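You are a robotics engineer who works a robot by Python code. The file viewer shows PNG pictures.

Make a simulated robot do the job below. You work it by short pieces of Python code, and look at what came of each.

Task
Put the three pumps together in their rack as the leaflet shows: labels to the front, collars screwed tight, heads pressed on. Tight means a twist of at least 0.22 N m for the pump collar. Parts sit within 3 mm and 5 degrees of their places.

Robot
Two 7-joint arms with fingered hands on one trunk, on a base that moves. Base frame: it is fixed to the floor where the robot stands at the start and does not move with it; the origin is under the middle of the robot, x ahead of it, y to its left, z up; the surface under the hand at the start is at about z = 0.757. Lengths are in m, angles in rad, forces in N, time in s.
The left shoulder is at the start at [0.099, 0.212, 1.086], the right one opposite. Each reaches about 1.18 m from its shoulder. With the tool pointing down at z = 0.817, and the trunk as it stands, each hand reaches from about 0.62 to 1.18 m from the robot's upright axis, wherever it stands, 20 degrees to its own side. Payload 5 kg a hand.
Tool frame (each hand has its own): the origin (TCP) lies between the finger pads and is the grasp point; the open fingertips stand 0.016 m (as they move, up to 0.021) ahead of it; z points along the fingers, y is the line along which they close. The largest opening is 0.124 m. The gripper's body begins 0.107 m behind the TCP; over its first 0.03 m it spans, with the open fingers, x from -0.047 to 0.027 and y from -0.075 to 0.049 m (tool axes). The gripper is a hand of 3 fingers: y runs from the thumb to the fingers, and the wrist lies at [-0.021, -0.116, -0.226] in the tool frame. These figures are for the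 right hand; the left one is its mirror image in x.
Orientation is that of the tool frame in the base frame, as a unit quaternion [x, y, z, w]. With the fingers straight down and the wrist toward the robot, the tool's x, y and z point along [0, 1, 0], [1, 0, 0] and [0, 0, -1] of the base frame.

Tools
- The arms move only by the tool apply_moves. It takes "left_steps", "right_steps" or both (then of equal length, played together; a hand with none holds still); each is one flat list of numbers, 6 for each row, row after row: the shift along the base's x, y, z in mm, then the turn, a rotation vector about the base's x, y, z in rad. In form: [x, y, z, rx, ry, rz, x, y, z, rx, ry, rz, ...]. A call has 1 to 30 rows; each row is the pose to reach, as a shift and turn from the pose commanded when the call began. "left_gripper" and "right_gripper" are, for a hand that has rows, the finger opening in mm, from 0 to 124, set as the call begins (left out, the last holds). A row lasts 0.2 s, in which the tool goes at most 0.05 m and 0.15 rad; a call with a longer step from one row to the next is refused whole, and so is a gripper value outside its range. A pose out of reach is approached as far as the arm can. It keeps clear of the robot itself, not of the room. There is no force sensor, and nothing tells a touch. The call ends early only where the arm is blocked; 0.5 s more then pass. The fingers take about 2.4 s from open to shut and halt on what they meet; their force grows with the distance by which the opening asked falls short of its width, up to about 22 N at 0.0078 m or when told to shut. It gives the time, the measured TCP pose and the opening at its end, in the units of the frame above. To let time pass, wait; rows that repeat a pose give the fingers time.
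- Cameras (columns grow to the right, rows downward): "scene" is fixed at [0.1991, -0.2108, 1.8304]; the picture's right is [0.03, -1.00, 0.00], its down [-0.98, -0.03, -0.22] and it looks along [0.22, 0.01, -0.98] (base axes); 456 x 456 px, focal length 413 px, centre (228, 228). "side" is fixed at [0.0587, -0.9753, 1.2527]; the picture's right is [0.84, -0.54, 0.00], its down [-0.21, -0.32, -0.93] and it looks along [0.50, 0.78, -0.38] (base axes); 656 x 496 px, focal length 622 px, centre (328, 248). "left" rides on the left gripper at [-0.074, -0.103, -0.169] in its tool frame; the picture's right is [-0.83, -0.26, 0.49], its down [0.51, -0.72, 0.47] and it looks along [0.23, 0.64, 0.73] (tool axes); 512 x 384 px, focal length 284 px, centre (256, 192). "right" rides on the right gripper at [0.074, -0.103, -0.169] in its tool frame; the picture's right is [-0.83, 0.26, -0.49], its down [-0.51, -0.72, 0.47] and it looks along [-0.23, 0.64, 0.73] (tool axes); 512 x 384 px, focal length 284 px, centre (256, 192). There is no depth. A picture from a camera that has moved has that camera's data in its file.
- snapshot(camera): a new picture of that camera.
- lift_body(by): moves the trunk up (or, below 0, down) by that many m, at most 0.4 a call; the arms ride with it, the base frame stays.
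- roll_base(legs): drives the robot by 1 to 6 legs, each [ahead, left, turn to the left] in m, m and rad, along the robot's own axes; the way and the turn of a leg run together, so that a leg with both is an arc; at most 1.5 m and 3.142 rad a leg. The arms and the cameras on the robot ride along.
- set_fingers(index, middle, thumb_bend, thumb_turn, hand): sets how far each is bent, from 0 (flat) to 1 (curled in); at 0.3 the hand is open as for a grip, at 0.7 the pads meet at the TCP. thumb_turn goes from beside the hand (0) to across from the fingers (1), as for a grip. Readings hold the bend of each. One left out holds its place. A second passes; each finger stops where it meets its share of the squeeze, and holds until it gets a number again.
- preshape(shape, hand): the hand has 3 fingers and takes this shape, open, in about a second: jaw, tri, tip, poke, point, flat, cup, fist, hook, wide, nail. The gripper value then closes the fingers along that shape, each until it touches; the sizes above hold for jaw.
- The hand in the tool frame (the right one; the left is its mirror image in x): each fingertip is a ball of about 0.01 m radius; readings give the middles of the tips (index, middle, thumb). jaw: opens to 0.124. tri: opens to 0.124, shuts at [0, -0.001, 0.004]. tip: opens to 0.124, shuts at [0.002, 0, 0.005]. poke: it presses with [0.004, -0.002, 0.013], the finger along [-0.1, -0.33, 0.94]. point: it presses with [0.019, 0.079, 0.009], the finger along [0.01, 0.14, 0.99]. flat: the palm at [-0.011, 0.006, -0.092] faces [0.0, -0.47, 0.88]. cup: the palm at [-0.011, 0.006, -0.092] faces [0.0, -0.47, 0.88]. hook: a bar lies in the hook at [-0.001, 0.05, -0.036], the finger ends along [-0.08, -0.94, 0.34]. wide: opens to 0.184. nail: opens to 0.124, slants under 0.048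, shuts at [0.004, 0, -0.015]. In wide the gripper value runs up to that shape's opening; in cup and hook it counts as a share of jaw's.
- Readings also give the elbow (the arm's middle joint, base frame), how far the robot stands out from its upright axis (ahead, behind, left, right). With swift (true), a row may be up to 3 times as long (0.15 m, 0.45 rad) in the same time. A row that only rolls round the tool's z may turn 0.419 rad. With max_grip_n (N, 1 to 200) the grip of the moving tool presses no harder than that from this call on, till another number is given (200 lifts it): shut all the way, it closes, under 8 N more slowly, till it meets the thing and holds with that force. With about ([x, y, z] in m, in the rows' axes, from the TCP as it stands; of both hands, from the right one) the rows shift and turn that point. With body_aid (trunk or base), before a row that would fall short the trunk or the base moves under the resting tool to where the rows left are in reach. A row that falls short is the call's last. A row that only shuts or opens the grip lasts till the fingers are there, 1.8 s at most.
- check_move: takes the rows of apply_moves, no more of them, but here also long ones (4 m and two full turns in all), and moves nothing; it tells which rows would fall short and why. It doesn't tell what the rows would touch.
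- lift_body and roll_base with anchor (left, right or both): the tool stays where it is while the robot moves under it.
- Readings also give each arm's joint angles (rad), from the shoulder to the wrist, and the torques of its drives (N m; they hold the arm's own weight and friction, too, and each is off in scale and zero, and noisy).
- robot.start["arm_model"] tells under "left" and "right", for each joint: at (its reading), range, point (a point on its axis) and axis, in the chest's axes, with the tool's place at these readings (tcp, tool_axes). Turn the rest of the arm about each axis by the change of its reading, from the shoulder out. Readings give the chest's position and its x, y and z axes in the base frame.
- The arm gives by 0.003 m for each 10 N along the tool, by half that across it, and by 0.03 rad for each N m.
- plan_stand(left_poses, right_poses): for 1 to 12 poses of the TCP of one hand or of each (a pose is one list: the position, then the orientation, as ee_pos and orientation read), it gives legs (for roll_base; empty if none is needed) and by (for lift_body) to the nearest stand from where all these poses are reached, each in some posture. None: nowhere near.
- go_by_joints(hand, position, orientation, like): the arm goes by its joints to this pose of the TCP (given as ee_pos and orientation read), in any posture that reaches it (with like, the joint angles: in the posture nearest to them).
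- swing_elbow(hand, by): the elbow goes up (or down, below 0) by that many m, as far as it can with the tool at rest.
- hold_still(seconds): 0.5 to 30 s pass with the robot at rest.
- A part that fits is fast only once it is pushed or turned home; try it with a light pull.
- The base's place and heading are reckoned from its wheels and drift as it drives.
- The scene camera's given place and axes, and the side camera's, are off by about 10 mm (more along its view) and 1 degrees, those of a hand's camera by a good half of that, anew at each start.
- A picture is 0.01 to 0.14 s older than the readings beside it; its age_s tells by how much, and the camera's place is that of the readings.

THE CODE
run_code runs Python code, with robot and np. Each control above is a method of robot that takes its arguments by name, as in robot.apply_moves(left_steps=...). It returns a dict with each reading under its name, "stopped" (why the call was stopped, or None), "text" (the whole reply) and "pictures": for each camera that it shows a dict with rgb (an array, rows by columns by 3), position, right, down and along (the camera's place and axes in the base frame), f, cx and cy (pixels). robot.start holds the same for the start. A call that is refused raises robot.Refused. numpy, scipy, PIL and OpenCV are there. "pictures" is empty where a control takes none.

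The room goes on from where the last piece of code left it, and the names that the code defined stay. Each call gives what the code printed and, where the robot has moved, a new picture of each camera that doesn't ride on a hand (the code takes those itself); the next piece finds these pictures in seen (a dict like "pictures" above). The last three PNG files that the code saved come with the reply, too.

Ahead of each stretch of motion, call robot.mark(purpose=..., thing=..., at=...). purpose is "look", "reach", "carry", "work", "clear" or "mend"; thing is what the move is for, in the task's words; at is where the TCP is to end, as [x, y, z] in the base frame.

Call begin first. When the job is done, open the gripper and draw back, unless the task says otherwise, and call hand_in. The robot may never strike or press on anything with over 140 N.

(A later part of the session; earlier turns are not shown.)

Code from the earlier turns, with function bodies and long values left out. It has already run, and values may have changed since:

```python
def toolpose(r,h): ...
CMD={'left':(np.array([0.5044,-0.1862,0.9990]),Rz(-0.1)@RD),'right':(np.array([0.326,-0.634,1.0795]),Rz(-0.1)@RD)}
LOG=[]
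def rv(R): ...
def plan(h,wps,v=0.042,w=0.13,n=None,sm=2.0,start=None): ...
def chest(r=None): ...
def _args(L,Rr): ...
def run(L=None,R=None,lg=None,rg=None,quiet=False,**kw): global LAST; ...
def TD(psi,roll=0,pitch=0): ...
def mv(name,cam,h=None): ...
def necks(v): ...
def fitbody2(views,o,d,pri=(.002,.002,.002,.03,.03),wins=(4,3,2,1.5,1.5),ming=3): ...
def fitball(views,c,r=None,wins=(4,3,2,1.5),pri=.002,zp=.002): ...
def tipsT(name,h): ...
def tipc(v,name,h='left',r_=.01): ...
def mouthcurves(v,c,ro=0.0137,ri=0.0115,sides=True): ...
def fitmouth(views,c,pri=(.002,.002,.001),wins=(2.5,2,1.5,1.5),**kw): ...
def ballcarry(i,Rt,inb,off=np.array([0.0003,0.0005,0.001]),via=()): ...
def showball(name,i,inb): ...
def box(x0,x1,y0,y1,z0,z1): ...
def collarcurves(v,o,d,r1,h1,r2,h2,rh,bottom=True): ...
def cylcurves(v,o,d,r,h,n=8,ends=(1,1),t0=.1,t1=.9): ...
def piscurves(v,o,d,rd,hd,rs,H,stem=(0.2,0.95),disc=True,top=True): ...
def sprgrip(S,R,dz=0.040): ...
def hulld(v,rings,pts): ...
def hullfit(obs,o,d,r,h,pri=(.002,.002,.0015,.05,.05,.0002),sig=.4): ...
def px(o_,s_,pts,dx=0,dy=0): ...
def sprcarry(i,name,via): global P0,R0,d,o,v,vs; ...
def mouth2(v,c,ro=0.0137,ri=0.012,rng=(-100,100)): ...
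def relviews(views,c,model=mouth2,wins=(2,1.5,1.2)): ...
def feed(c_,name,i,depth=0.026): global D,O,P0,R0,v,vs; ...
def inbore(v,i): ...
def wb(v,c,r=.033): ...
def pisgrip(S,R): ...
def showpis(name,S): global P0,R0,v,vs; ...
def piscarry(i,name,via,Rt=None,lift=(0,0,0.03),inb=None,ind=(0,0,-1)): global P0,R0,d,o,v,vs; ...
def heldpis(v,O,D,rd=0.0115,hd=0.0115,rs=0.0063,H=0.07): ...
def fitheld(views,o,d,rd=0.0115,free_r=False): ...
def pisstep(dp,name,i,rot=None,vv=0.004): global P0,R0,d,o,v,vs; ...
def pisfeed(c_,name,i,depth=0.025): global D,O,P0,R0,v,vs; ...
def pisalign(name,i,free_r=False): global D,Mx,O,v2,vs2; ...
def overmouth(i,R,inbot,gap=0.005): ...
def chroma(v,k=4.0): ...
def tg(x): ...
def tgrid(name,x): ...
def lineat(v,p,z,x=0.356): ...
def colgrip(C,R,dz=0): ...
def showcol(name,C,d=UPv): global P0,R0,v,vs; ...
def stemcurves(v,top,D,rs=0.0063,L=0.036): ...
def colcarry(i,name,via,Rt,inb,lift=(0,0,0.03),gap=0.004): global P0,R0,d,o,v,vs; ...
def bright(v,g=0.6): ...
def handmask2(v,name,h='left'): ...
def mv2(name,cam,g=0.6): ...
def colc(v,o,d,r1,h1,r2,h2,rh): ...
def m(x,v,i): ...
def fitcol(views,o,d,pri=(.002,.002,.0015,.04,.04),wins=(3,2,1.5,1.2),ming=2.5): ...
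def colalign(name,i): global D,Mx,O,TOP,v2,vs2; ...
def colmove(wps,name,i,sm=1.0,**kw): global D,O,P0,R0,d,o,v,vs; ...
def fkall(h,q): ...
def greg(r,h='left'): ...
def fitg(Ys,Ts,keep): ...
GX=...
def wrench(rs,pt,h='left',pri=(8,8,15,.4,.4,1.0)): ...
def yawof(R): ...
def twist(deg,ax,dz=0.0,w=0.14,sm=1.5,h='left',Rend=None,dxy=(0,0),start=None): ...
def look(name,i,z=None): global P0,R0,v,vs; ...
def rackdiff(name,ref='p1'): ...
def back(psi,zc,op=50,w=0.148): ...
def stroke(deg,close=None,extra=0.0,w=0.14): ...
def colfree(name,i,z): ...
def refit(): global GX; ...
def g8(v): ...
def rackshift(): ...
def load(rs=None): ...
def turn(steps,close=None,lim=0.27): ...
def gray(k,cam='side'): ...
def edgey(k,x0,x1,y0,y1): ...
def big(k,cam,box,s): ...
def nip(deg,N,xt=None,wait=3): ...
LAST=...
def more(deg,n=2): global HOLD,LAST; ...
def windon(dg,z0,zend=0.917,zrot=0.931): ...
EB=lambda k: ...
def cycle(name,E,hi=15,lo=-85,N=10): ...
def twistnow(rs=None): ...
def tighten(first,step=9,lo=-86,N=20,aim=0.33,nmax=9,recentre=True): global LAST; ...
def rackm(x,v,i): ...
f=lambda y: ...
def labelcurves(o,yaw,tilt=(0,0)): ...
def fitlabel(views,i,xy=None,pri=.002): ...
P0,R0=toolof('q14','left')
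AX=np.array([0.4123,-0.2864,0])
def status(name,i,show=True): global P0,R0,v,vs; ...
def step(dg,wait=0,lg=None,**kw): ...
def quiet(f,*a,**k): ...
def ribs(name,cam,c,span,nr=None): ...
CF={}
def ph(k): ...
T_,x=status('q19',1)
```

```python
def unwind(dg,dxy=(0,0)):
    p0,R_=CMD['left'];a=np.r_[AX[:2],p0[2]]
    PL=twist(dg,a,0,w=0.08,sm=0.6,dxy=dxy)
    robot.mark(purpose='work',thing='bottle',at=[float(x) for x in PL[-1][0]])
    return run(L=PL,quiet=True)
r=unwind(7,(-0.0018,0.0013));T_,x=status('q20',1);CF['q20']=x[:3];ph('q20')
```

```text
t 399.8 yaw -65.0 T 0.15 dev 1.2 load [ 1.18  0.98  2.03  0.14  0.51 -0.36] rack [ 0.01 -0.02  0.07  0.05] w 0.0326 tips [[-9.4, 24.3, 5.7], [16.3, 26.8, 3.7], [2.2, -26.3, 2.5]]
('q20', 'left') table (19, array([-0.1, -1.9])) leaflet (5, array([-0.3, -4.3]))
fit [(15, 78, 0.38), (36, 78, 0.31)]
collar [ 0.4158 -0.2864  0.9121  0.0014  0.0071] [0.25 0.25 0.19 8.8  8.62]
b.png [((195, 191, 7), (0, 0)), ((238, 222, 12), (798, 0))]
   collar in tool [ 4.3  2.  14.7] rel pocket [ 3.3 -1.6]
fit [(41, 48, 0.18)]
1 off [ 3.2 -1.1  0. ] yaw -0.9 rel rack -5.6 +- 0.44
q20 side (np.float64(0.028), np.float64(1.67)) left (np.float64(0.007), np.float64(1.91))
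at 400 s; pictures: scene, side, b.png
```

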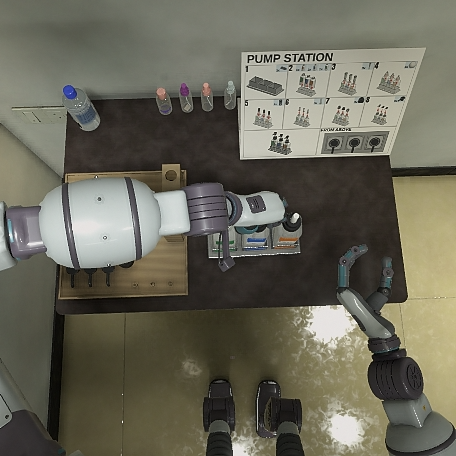

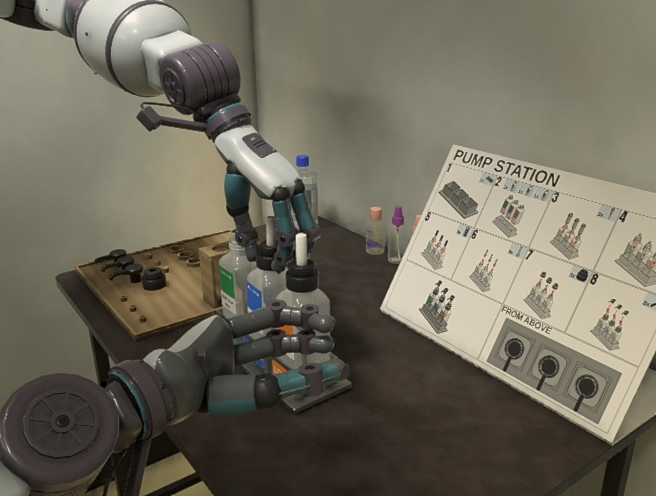

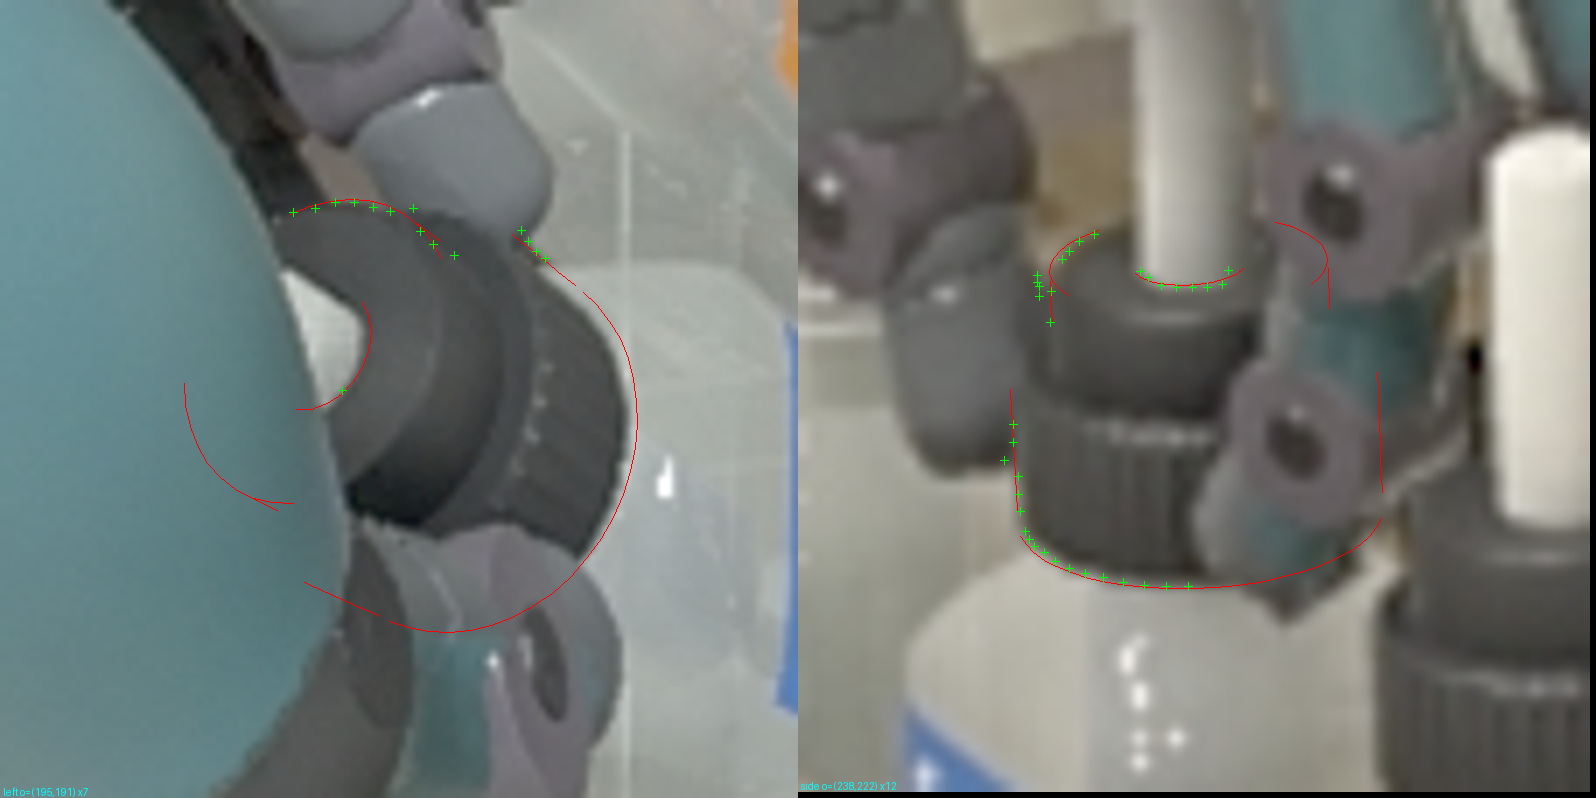

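```python
def resid(r,h='left'):return np.array(r[h+'_joint torques'])-(greg(r,h)@GX[:21])*(1+GX[21:28])-GX[28:35]
def jac(r,pt=None,h='left'):
    C,Cr=chest(r);P,A,Rs_,tcp=fkall(h,np.array(r[h+'_joint angles']));A=A@Cr.T;P=P@Cr.T+C;tcp=Cr@tcp+C
    return np.c_[np.cross(A,tcp-P),A]
for t,c_,r in LOG[-13:]:
    p,R_=toolpose(r,'left');dv=rv(R_@c_['left'][0][1].T)*1000
    print(t,round(yawof(R_)),r['left_gripper_width'],np.round(resid(r),2),'dev',np.round(dv,1),np.round((p-c_['left'][0][0])*1000,1),np.round(load([r])[0],2))
print(np.round(jac(LAST),3))
```

```text
380.9 -20 0.0224 [-4.27  5.55 -4.75 -2.93  0.63 -2.77 -0.41] dev [-8.2 -5.7 -6.3] [-1.  -4.4  6.4] [-0.4   8.77 -7.49  0.   -0.28  0.22]
383.6 -20 0.0085 [-1.85 -0.3  -1.82 -0.27  0.78 -0.46  0.04] dev [-0.  -0.   0.9] [-0.5  1.1  1.6] [-1.12 -0.64 -2.64  0.44  0.22  0.31]
385.8 -20 0.0458 [0.91 0.16 0.62 0.38 0.09 0.06 0.02] dev [-2.8  0.5  0.9] [-0.5  0.9  0.7] [-0.34  0.69  2.07 -0.08  0.21 -0.08]
387.4 -30 0.0327 [ 1.3  -0.79  0.43 -0.56 -0.39 -0.04 -0.05] dev [ 2.  -3.5  0. ] [-1.7  1.3  1. ] [ 1.48 -1.79  0.51  0.43 -0.02  0.12]
388.2 -38 0.0286 [-2.26  2.67 -2.92 -5.12 -0.49 -1.64 -0.2 ] dev [-1.8 -5.3  5.4] [-2.3 -1.   5. ] [ 6.11  1.94 -8.5   0.15  0.24  0.1 ]
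391.4 -38 0.046 [ 1.65  0.16  0.65  0.06  0.08  0.1  -0.  ] dev [-2.7 -3.6  6.3] [ 0.2  0.8 -0.5] [ 0.35  0.71  2.59  0.    0.35 -0.15]
392.7 -48 0.046 [ 0.08  0.48  0.24  0.16  0.03 -0.13  0.02] dev [-1.2 -2.6 -4.7] [-0.4  1.2  0.1] [-0.59  0.97  0.85 -0.03 -0.04  0.05]
394.8 -56 0.0335 [ 0.22 -1.5   0.5   0.48  0.14  0.4  -0.13] dev [-0.6  1.9  1.4] [2.2 1.9 0.9] [ 0.43 -2.12  0.46  0.24  0.26 -0.32]
395.9 -61 0.0326 [ 0.21 -1.95  0.93 -0.23 -0.06  0.66 -0.14] dev [-2.9 -4.9  7.6] [2.2 1.3 1.2] [ 2.22 -3.52 -0.54  0.18  0.34 -0.39]
396.8 -65 0.033 [ 2.35 -0.69  1.74  0.05 -0.06  0.55 -0.12] dev [-2.6 -6.7  5.1] [-0.   1.2  1. ] [ 1.33 -0.84  3.36  0.1   0.26 -0.33]
397.8 -67 0.0326 [ 0.76 -0.56  0.71 -0.4  -0.17  0.3  -0.23] dev [-5.1 -5.1 10.4] [-0.1  1.7  0.6] [ 1.67 -0.84  0.46  0.02  0.2  -0.39]
398.7 -71 0.0325 [ 1.47 -1.47  1.08 -0.63 -0.15  0.64 -0.2 ] dev [-3.3 -4.6 11.2] [-0.5  0.1  1.1] [ 2.83 -2.64  0.63  0.14  0.37 -0.46]
399.8 -65 0.0326 [ 1.37  0.19  0.46 -0.54  0.13 -0.13 -0.1 ] dev [ 0.9 -3.9  1.2] [ 0.4 -0.4  1.3] [ 1.18  0.98  2.03  0.14  0.51 -0.36]
[[ 0.381 -0.001  0.508 -0.002 -1.    -0.   ]
 [ 0.197  0.54  -0.018  0.092 -0.     0.996]
 [ 0.29  -0.228  0.505 -0.681 -0.729  0.062]
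 [-0.554 -0.243  0.117 -0.277  0.178 -0.944]
 [-0.186 -0.041 -0.004 -0.212  0.947  0.24 ]
 [ 0.015 -0.224  0.115 -0.966 -0.167 -0.196]
 [-0.032 -0.034  0.013 -0.256  0.546  0.798]]
at 400 s; pictures: none, as the robot has not moved
```

```python
inO=np.array([0.0,-0.0005,0.016]);AX=np.array([0.4128,-0.2862,0])
Rg=TD(-58);pg=np.r_[AX[:2]-(Rg@inO)[:2],0.9257]
robot.mark(purpose='reach',thing='collar',at=[float(x) for x in pg])
r=run(L=[CMD['left']]+plan('left',[(pg,Rg,0.006)],w=0.1,sm=1.0),lg=42,quiet=True);print(np.round(resid(r),2))
T_,x=status('q21',1);CF['q21']=x[:3];ph('q21');ph('q14')
```

```text
[ 0.59  0.57  0.29  0.26  0.1  -0.02 -0.04]
t 402.0 yaw -58.0 T 0.05 dev 2.8 load [-0.56  1.48  1.62 -0.12  0.07 -0.12] rack [ 0.01 -0.02  0.06  0.05] w 0.0425 tips [[-9.9, 30.3, 5.0], [15.9, 29.1, 4.2], [1.7, -31.1, 3.3]]
('q21', 'left') table (20, array([-0.7, -1.8])) leaflet (15, array([-0.5, -3.9]))
fit [(42, 78, 0.17), (52, 78, 0.24)]
collar [ 0.4142 -0.2858  0.9108 -0.0068  0.0031] [0.14 0.16 0.15 5.98 6.44]
b.png [((200, 190, 7), (0, 0)), ((237, 223, 12), (798, 0))]
   collar in tool [ 0.5  0.3 15.2] rel pocket [ 1.7 -1.1]
fit [(45, 48, 0.2)]
1 off [ 1.5 -1.5  1.6] yaw -1.0 rel rack -5.6 +- 0.46
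q21 side (np.float64(0.032), np.float64(0.31)) left (np.float64(0.012), np.float64(7.79))
q14 side (np.float64(0.039), np.float64(8.57)) left (np.float64(0.023), np.float64(3.86))
at 402 s; pictures: scene, side, b.png
```

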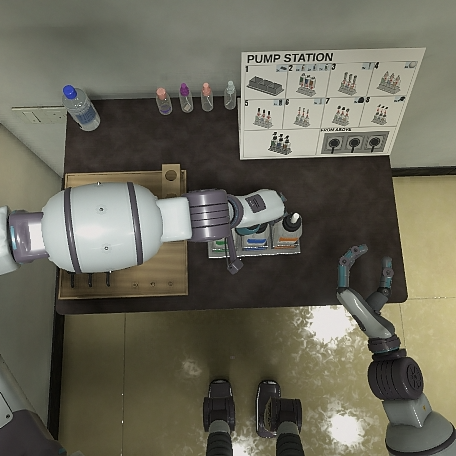

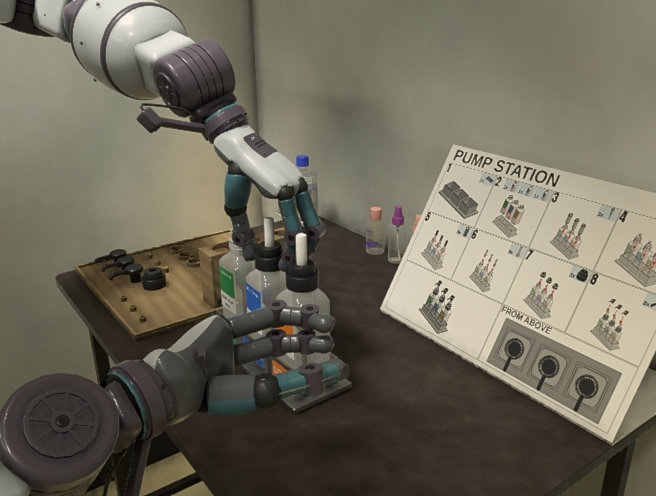

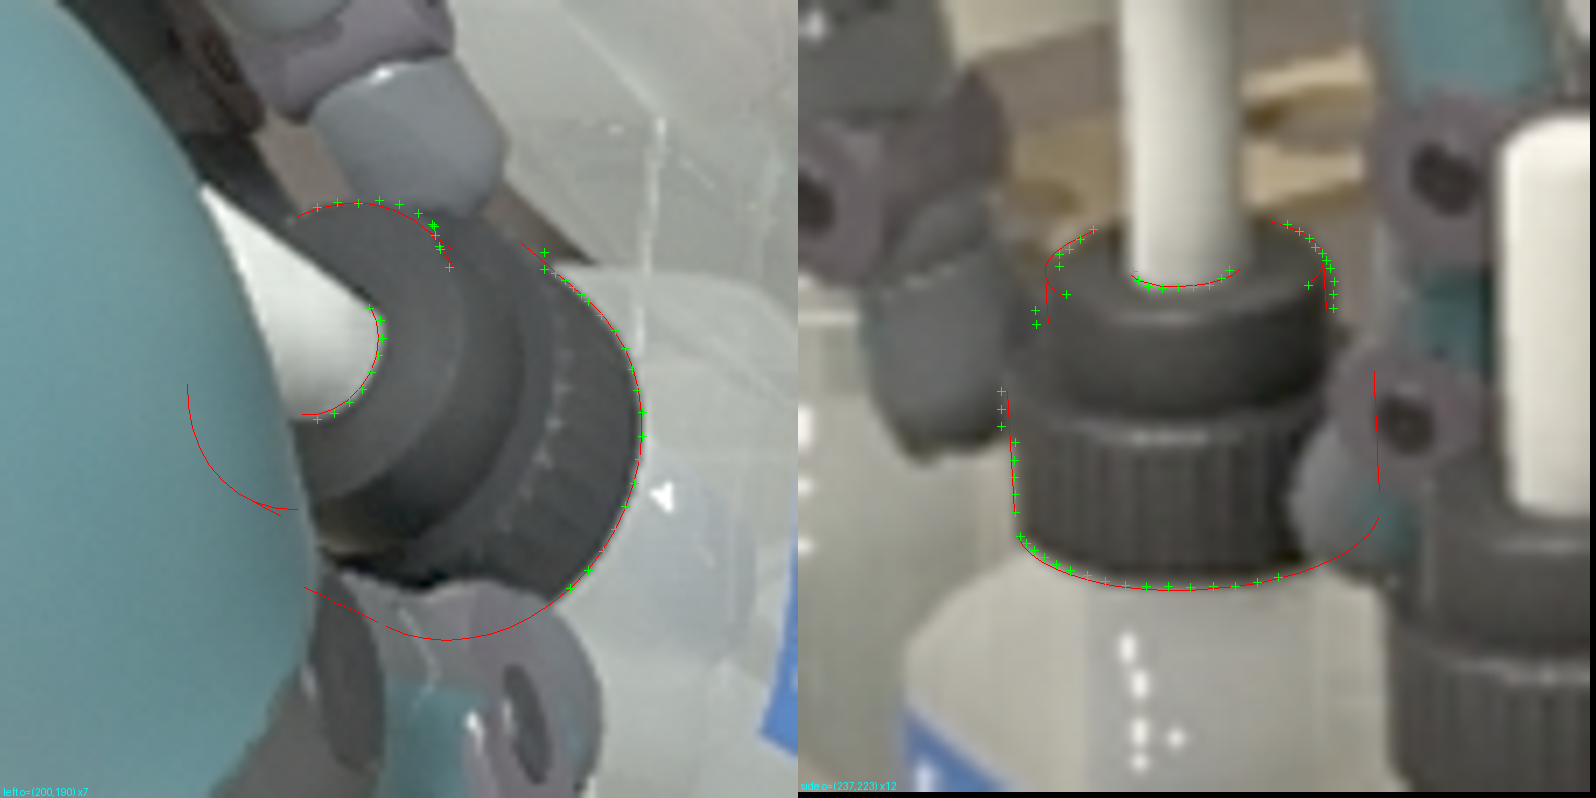

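```python
def j7T(r=None):
    r=r or LAST;J=jac(r);return -resid(r)[6]/J[6,5]
r=step(8,wait=3,lg=21,max_grip_n=22);print('j7 twist',round(j7T(),2),np.round(resid(r),2));T_,x=status('q22',1);CF['q22']=x[:3];ph('q22')
```

```text
j7 twist 0.24 [-0.24 -2.09 -0.46  1.82  0.26  0.33 -0.19]
t 403.7 yaw -66.0 T 0.28 dev 10.4 load [-1.76 -2.51 -0.1   0.28 -0.05 -0.31] rack [ 0.   -0.02  0.01  0.  ] w 0.0311 tips [[-8.7, 27.1, 4.5], [16.2, 21.9, 4.9], [-1.5, -27.6, 3.7]]
('q22', 'left') table (17, array([-0.9, -1.9])) leaflet (5, array([-1.9, -3.3]))
fit [(43, 78, 0.19), (45, 78, 0.18)]
collar [ 0.4128 -0.2858  0.9108 -0.017   0.0039] [0.13 0.17 0.16 6.29 6.35]
b.png [((202, 189, 7), (0, 0)), ((236, 223, 12), (798, 0))]
   collar in tool [-1.1  0.5 15.3] rel pocket [ 0.3 -1. ]
fit [(47, 48, 0.11)]
1 off [ 1.1 -0.9  0.1] yaw -1.1 rel rack -5.7 +- 0.36
q22 side (np.float64(0.043), np.float64(8.54)) left (np.float64(0.015), np.float64(5.61))
at 404 s; pictures: scene, side, b.png
```

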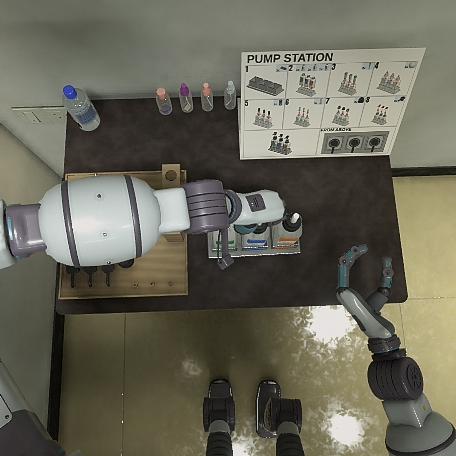

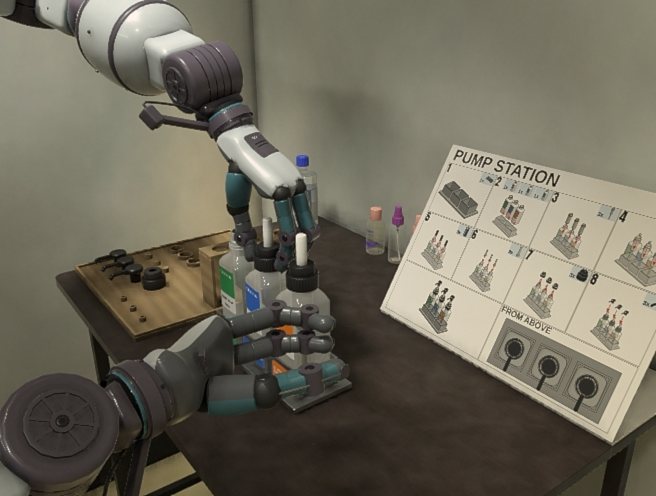

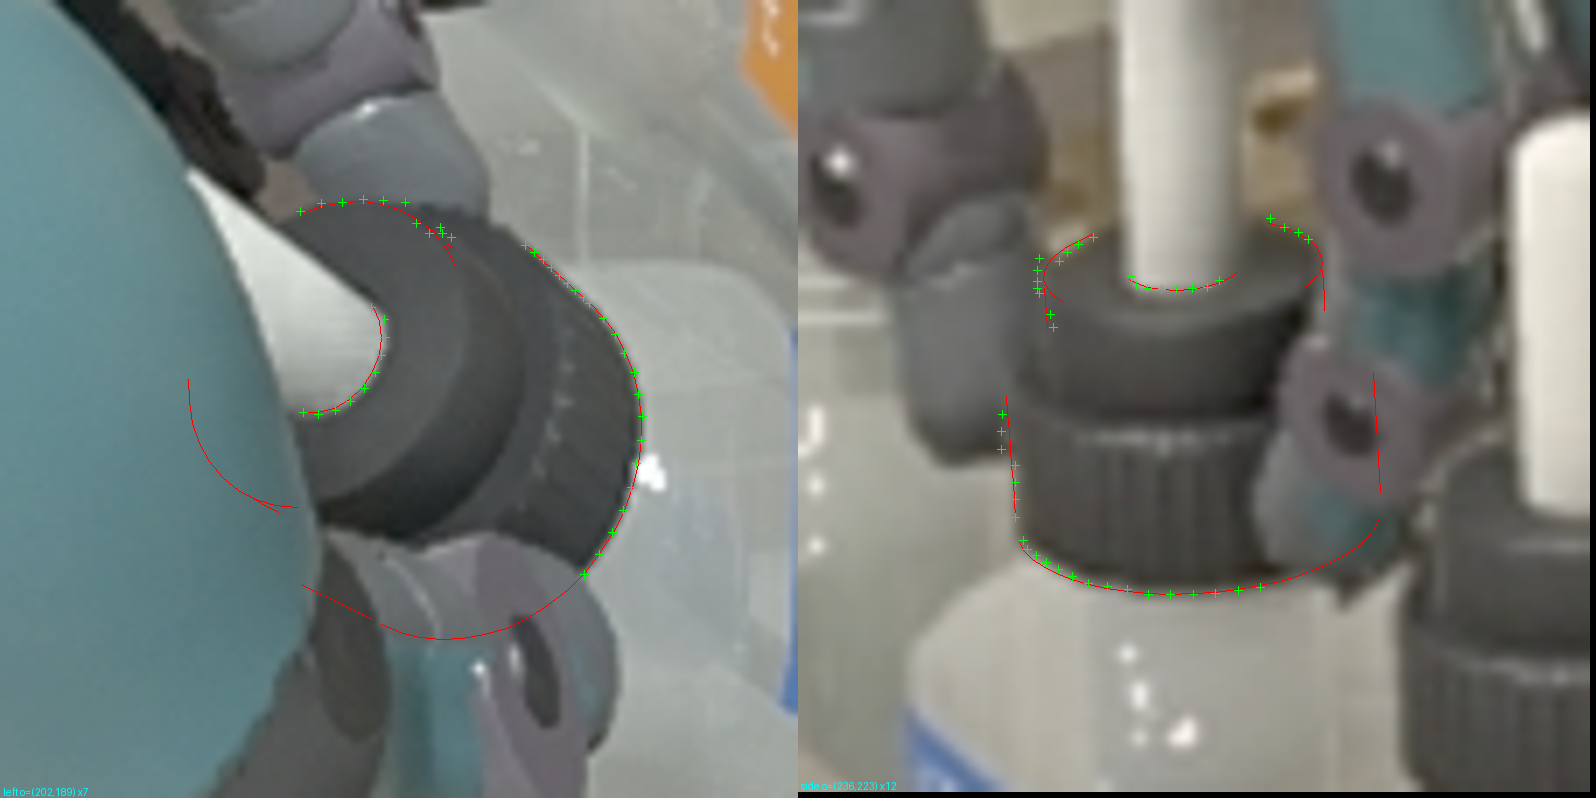

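```python
r=step(5);print('j7 twist',round(j7T(),2),np.round(resid(r),2));T_,x=status('q23',1);CF['q23']=x[:3];ph('q23')
```

```text
j7 twist 0.09 [ 1.26 -2.13  0.88  1.11  0.23  0.95 -0.07]
t 404.7 yaw -71.0 T 0.26 dev 7.9 load [ 0.17 -3.23  1.43  0.01  0.17 -0.35] rack [ 0.   -0.02  0.   -0.  ] w 0.03 tips [[-7.7, 25.9, 6.2], [15.2, 22.2, 3.9], [-3.0, -27.6, 4.0]]
('q23', 'left') table (16, array([ 0.8, -1.3])) leaflet (3, array([ 1., -5.]))
fit [(43, 78, 0.23), (42, 78, 0.15)]
collar [ 0.413  -0.286   0.9108 -0.0162  0.0043] [0.13 0.18 0.16 5.99 6.74]
b.png [((202, 190, 7), (0, 0)), ((236, 223, 12), (798, 0))]
   collar in tool [-1.3  0.1 15.7] rel pocket [ 0.5 -1.2]
fit [(48, 48, 0.11)]
1 off [ 1.3 -0.6 -0. ] yaw -0.6 rel rack -5.2 +- 0.34
q23 side (np.float64(0.042), np.float64(5.56)) left (np.float64(0.02), np.float64(3.05))
at 405 s; pictures: scene, side, b.png
```

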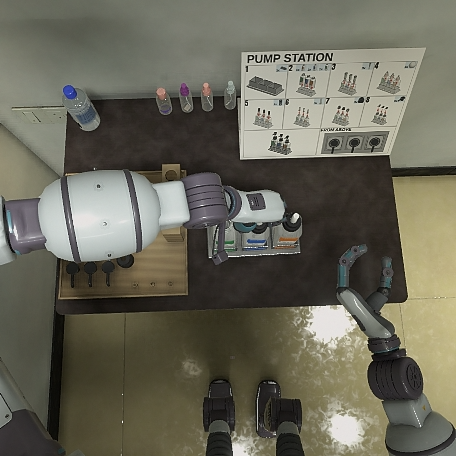

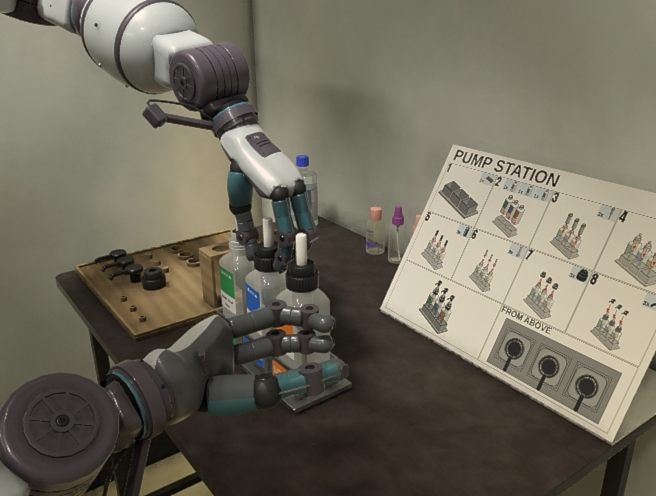

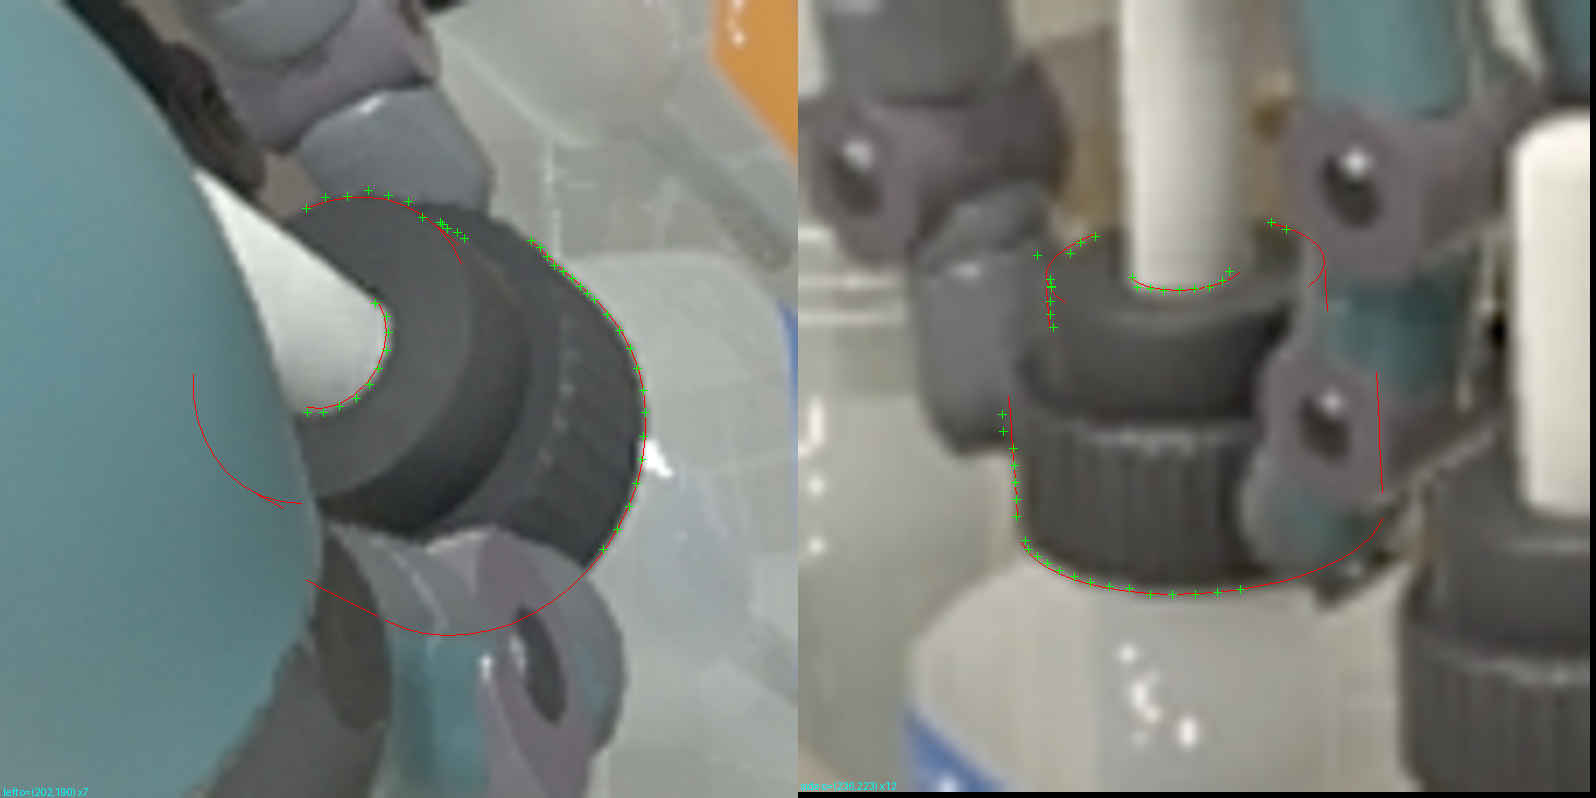

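```python
r=step(6);print('j7 twist',round(j7T(),2),np.round(resid(r),2));T_,x=status('q24',1);CF['q24']=x[:3];ph('q24')
xt=(R0.T@(x[:3]-P0))[0]
if T_<0.42 and -0.004<xt<0.002:
    r=step(6);print('j7 twist',round(j7T(),2),np.round(resid(r),2));T_,x=status('q25',1);CF['q25']=x[:3];ph('q25')
```

```text
j7 twist 0.38 [ 0.48 -3.88  0.34  1.85  0.48  0.71 -0.3 ]
t 405.5 yaw -77.0 T 0.61 dev 13.6 load [-0.07 -5.23  0.41  0.38  0.49 -0.86] rack [ 0.01 -0.01  0.03 -0.01] w 0.0299 tips [[-7.7, 25.9, 6.2], [16.1, 21.8, 4.6], [-3.0, -27.6, 4.0]]
('q24', 'left') table (17, array([ 0.4, -1.7])) leaflet (1, array([ 0.9, -2.7]))
fit [(38, 78, 0.16), (44, 78, 0.13)]
collar [ 0.413  -0.286   0.9108 -0.0102  0.0062] [0.12 0.19 0.16 6.03 6.9 ]
b.png [((202, 189, 7), (0, 0)), ((236, 223, 12), (798, 0))]
   collar in tool [-1.3  0.3 15.9] rel pocket [ 0.5 -1.2]
fit [(48, 48, 0.12)]
1 off [ 1.2 -0.4 -0.1] yaw -0.6 rel rack -5.2 +- 0.32
q24 side (np.float64(0.051), np.float64(0.98)) left (np.float64(0.02), np.float64(8.83))
at 406 s; pictures: scene, side, b.png
```

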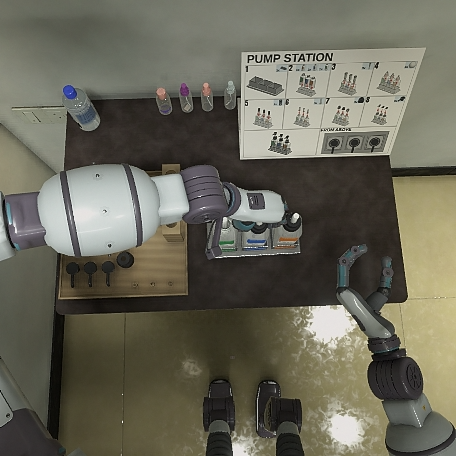

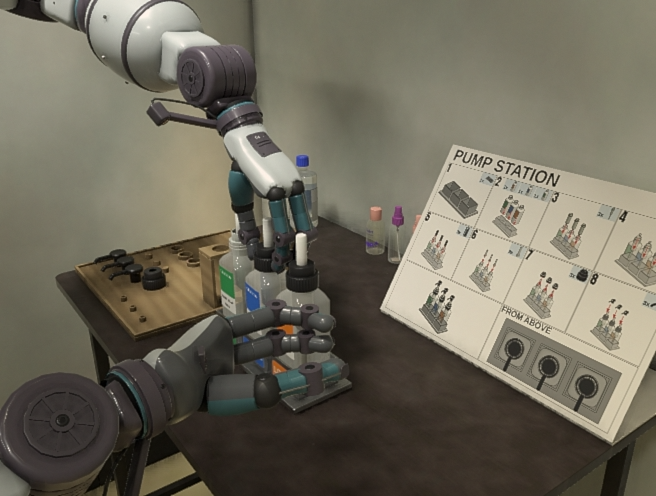

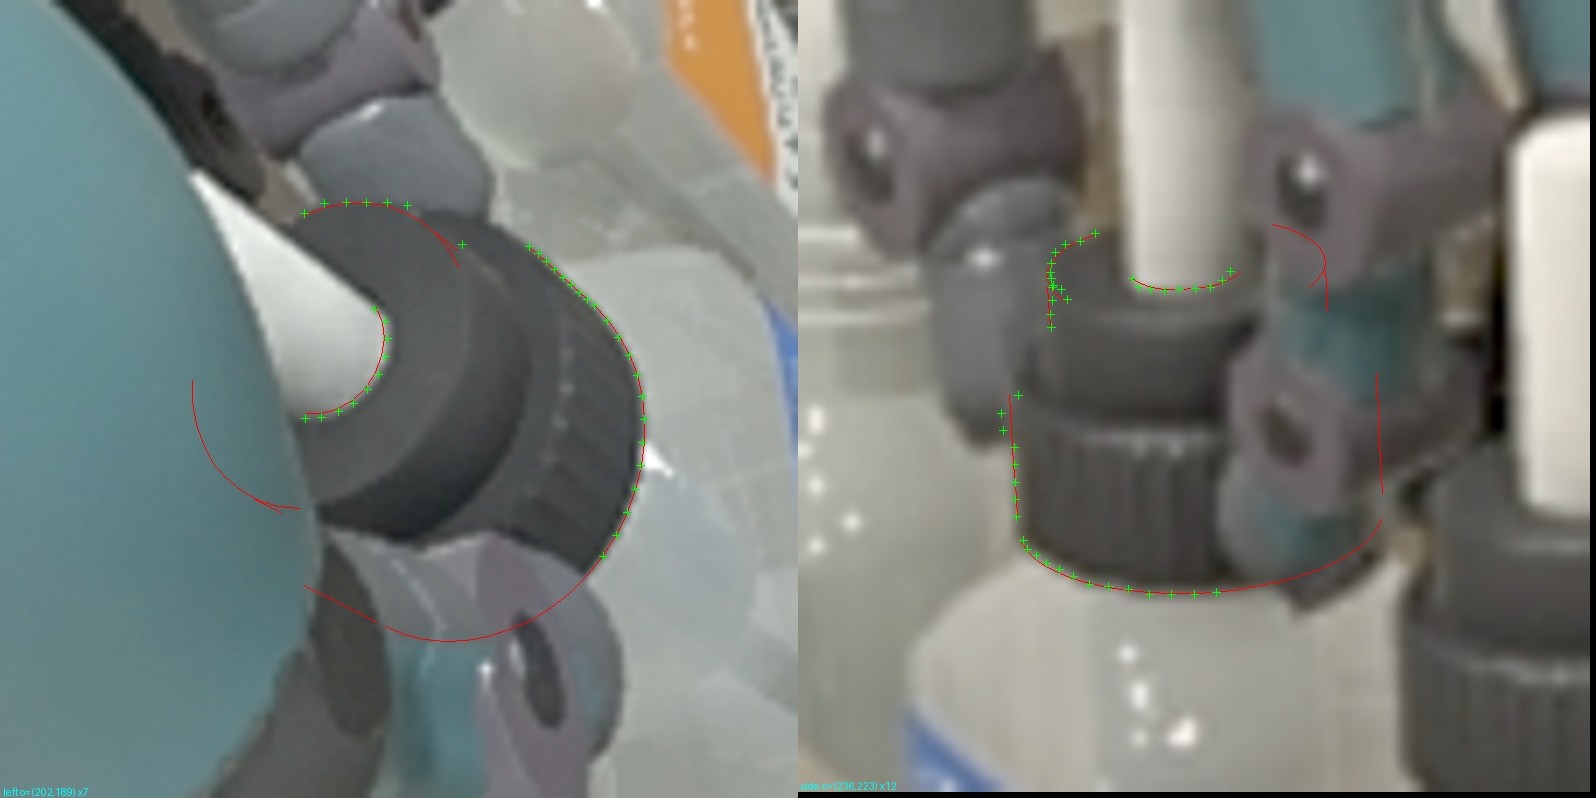

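```python
HOLD=[LAST]
for k in range(2):
    LAST=robot.hold_still(seconds=0.5);HOLD.append(LAST);print('j7',round(j7T(),2),np.round(resid(LAST),2),np.round(load()[0],2),np.round(twistnow()[2]*1000,1))
print(twistnow(HOLD))
```

```text
j7 0.2 [ 0.27 -2.69  0.56  2.23  0.25  0.84 -0.16] [-1.65 -3.95  0.62  0.09 -0.19 -0.29] 15.6
j7 0.13 [-0.21 -2.14  0.64  2.16  0.59  0.68 -0.1 ] [-1.79 -2.57  1.19 -0.13  0.19 -0.49] 9.7
(np.float64(0.45772932420545964), array([-0.9309, -4.0494,  0.7178,  0.1412,  0.2304, -0.5831]), np.float64(0.012970588320210044))
at 407 s; pictures: scene, side
```

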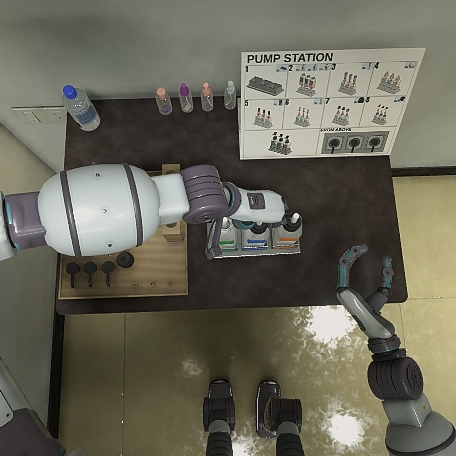

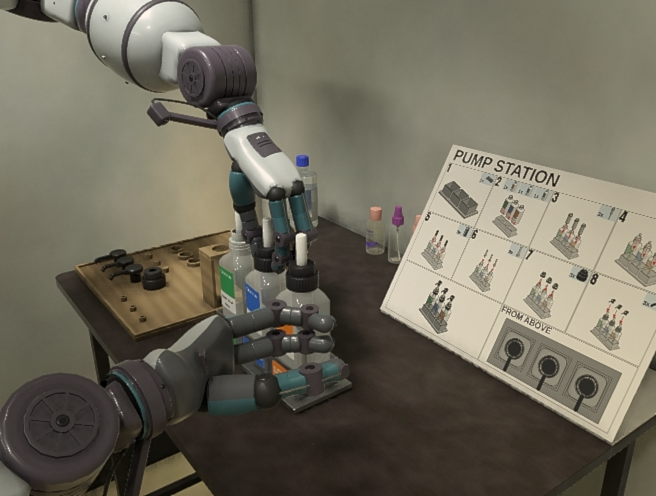

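```python
r=unwind(12,(0.0,0.001));T_,x=status('q25',1);CF['q25']=x[:3];ph('q25')
```

```text
t 407.8 yaw -65.0 T 0.11 dev 3.2 load [-0.74  1.76 -0.13 -0.22  0.38 -0.21] rack [ 0.01 -0.03  0.01 -0.  ] w 0.0252 tips [[-8.5, 22.7, 4.8], [15.5, 18.5, 3.6], [4.7, -22.9, 1.5]]
('q25', 'left') table (19, array([ 0.4, -2.2])) leaflet (5, array([-0.3, -4.4]))
fit [(45, 78, 0.21), (50, 78, 0.15)]
collar [ 0.4097 -0.287   0.9114 -0.0243 -0.0107] [0.12 0.16 0.15 6.3  6.5 ]
b.png [((206, 188, 7), (0, 0)), ((234, 223, 12), (798, 0))]
   collar in tool [-4.4 -0.2 15.6] rel pocket [-2.8 -2.2]
fit [(45, 48, 0.4)]
1 off [-0.8 -1.1 -0.4] yaw 5.3 rel rack 0.7 +- 0.38
q25 side (np.float64(0.033), np.float64(6.89)) left (np.float64(0.012), np.float64(4.62))
at 408 s; pictures: scene, side, b.png
```

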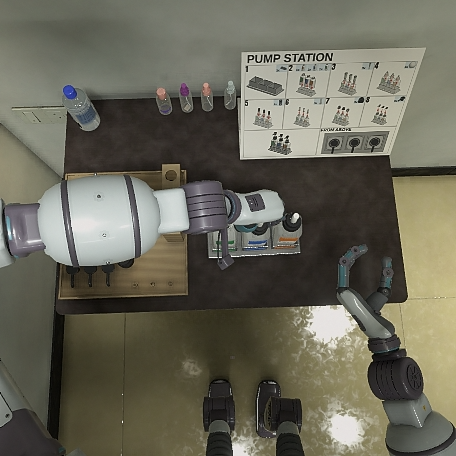

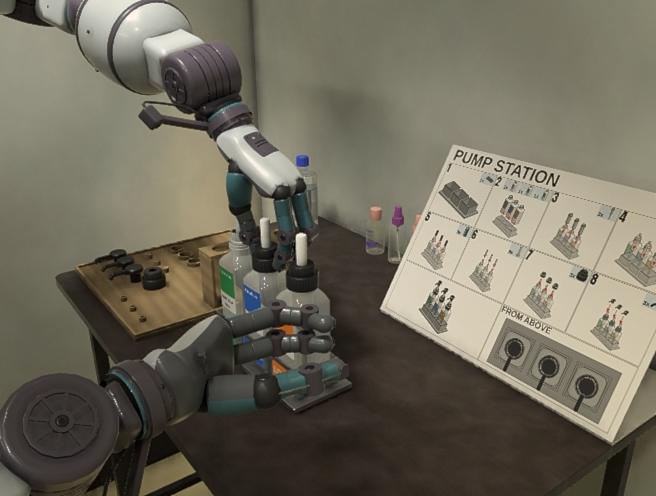

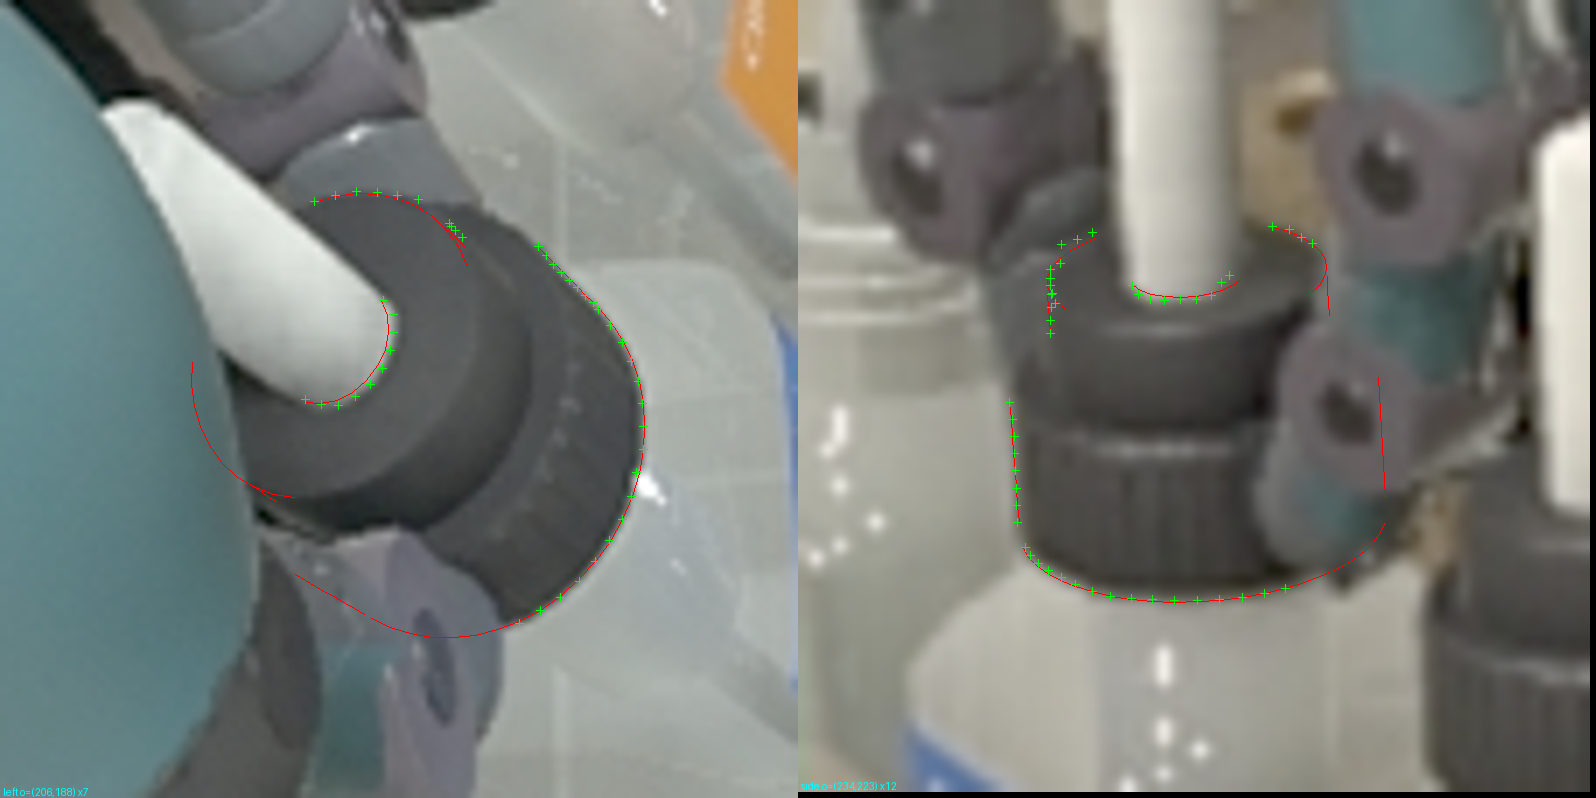

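```python
p0,R_=CMD['left']
AX=np.array([0.4191,-0.3633,0]);inO=np.array([0.002,-0.0008,0.017])
Rg=TD(-62);pg=np.r_[AX[:2]-(Rg@inO)[:2],0.9263]
PL=[CMD['left']]*2+plan('left',[(p0+[0,0,0.079],None,0.032),(pg+[0,0,0.079],Rg,0.036),(pg+[0,0,0.02],Rg,0.032),(pg,Rg,0.016)],sm=1.0)
print(np.round([p for p,_ in PL],3))
c=robot.check_move(**_args(PL,None));assert 'every row' in c['text']
robot.mark(purpose='mend',thing='orange bottle',at=[float(x) for x in pg])
r=run(L=PL,lg=48)
T_,x=status('q26',2);CF['q26']=x[:3];ph('q26')
o_,yw,T=fitlabel([mv('q26','left')],1)
```

```text
[[ 0.413 -0.286  0.926]
 [ 0.413 -0.286  0.926]
 [ 0.413 -0.286  0.941]
 [ 0.413 -0.286  0.972]
 [ 0.413 -0.29   1.   ]
 [ 0.415 -0.319  1.005]
 [ 0.417 -0.353  1.004]
 [ 0.418 -0.365  0.984]
 [ 0.418 -0.365  0.954]
 [ 0.418 -0.365  0.934]
 [ 0.418 -0.365  0.926]]
left t 411.5 pos [ 0.4171 -0.3643  0.9276] dev mm [-0.6  0.6  1.3] mrad [-1. -2. -2.] w 0.0498 q [1.836, 0.648, -1.82, 2.079, 1.021, -0.759, 0.557] elb [0.2991, 0.1717, 1.2608]
   tips [[-0.0092, 0.0336, 0.0056], [0.0163, 0.0348, 0.0043], [-0.0006, -0.0349, 0.0033]] bend [0.54, 0.55, 0.53, 1.0] tq [38.76, 2.05, 17.08, 7.58, -0.74, 0.6, 0.02]
t 411.5 yaw -62.0 T -0.2 dev -2.1 load [-0.27  0.11  1.21  0.24 -0.09  0.23] rack [ 0.02 -0.03 -0.02 -0.  ] w 0.0498 tips [[-9.2, 33.6, 5.6], [16.3, 34.8, 4.3], [-0.6, -34.9, 3.3]]
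('q26', 'left') table (16, array([ 0.3, -2.1])) leaflet (2, array([ 0.7, -4. ]))
fit [(37, 78, 0.13), (59, 78, 0.22)]
collar [ 0.4194 -0.3629  0.9105 -0.0144  0.0042] [0.13 0.16 0.14 5.98 6.71]
b.png [((199, 193, 7), (0, 0)), ((269, 242, 12), (798, 0))]
   collar in tool [ 2.1 -0.3 16.6] rel pocket [ 0.5 -0.4]
fit [(48, 48, 0.13)]
2 off [ 0.7 -0.8  1. ] yaw -0.7 rel rack -5.3 +- 0.39
q26 side (np.float64(0.038), np.float64(6.08)) left (np.float64(0.01), np.float64(4.28))
fit [(24, 48, 0.11)]
1 off [1.3 1.3 0.2] yaw 7.7 rel rack 3.1 +- 1.18
at 412 s; pictures: scene, side, b.png
```

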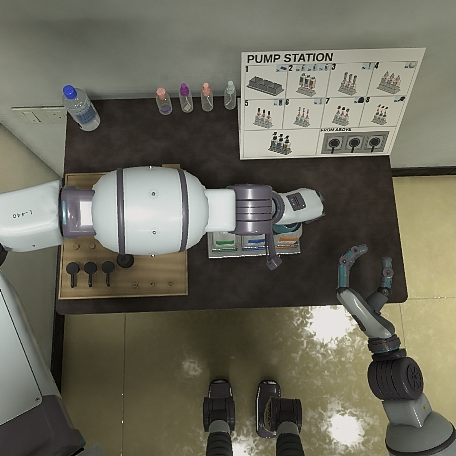

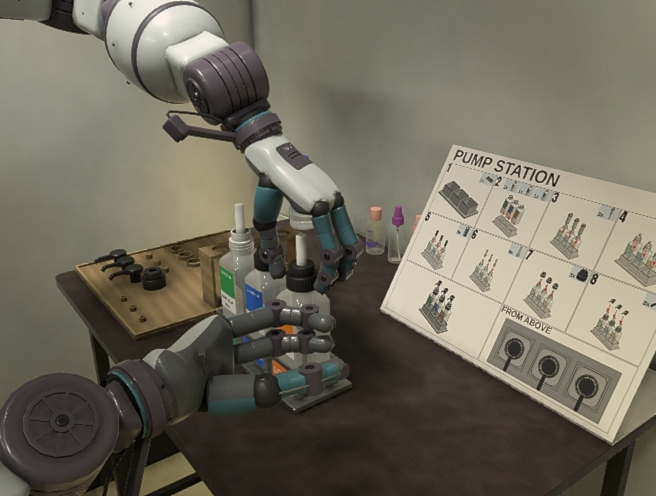

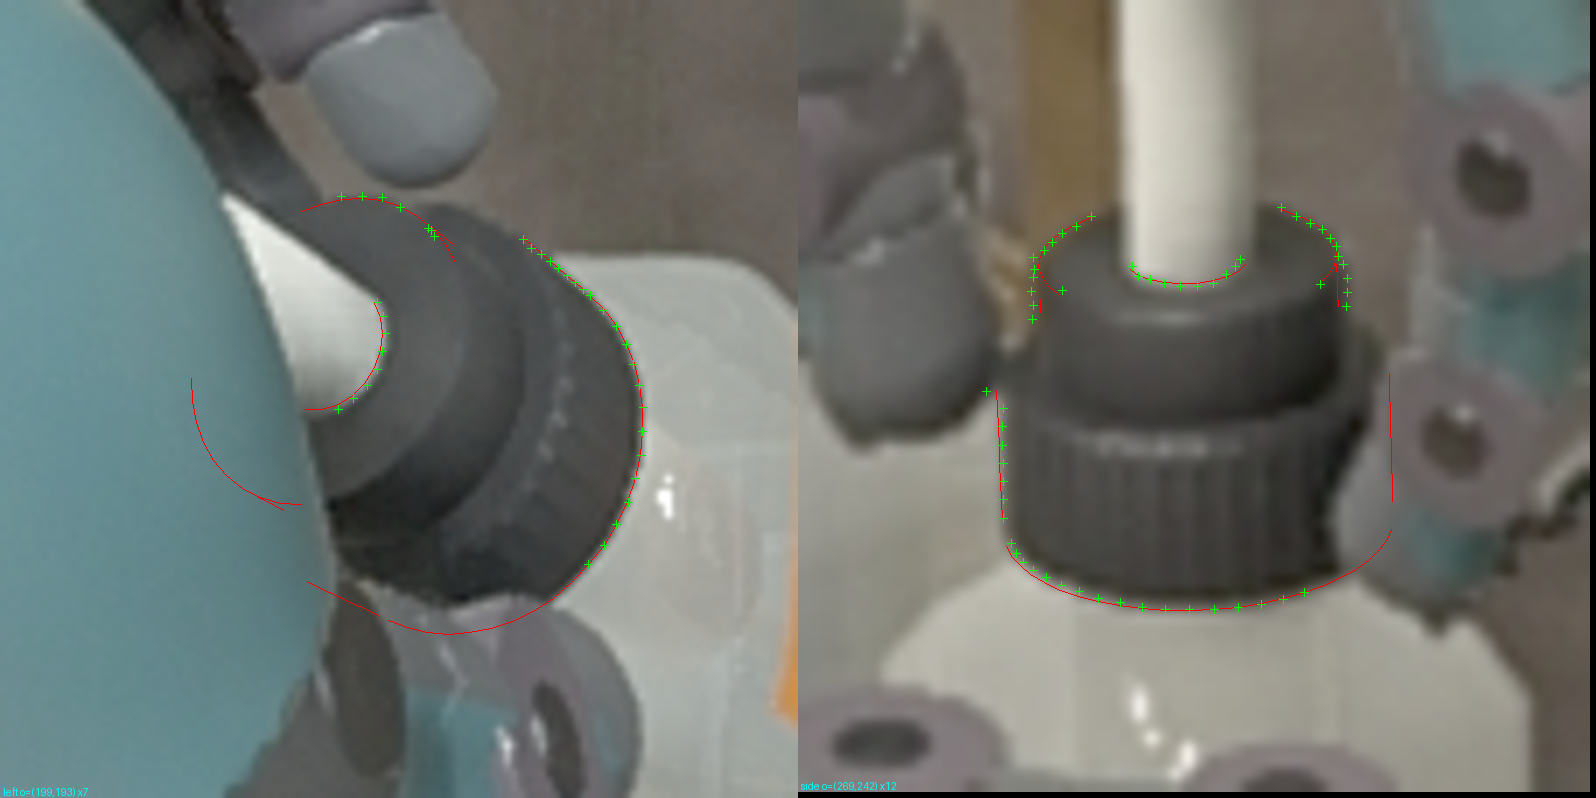

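```python
p0,R_=CMD['left'];a=np.r_[AX[:2],p0[2]]
robot.mark(purpose='mend',thing='orange bottle',at=[float(x) for x in p0])
r=run(L=[CMD['left']]*3+twist(5.5,a,0,w=0.08,sm=0.6),lg=30,max_grip_n=8,quiet=True)
T_,x=status('q27',2);CF['q27']=x[:3];ph('q27')
```

```text
t 413.9 yaw -56.5 T 0.12 dev 5.7 load [ 0.49  0.03  0.53  0.12  0.27 -0.15] rack [ 0.02 -0.02  0.05  0.03] w 0.0334 tips [[-9.0, 25.8, 4.8], [15.2, 26.1, 3.8], [-0.1, -28.2, 4.1]]
('q27', 'left') table (18, array([ 0.4, -2. ])) leaflet (4, array([-0.3, -3.6]))
fit [(40, 78, 0.21), (52, 78, 0.15)]
collar [ 0.42   -0.3635  0.9105 -0.016  -0.0023] [0.15 0.16 0.14 5.9  6.52]
b.png [((199, 192, 7), (0, 0)), ((270, 242, 12), (798, 0))]
   collar in tool [ 2.1  0.3 17. ] rel pocket [ 1.2 -1. ]
fit [(48, 48, 0.14)]
2 off [ 1.4 -1.5  1.2] yaw 4.0 rel rack -0.6 +- 0.39
q27 side (np.float64(0.043), np.float64(0.23)) left (np.float64(0.008), np.float64(9.2))
at 414 s; pictures: scene, side, b.png
```

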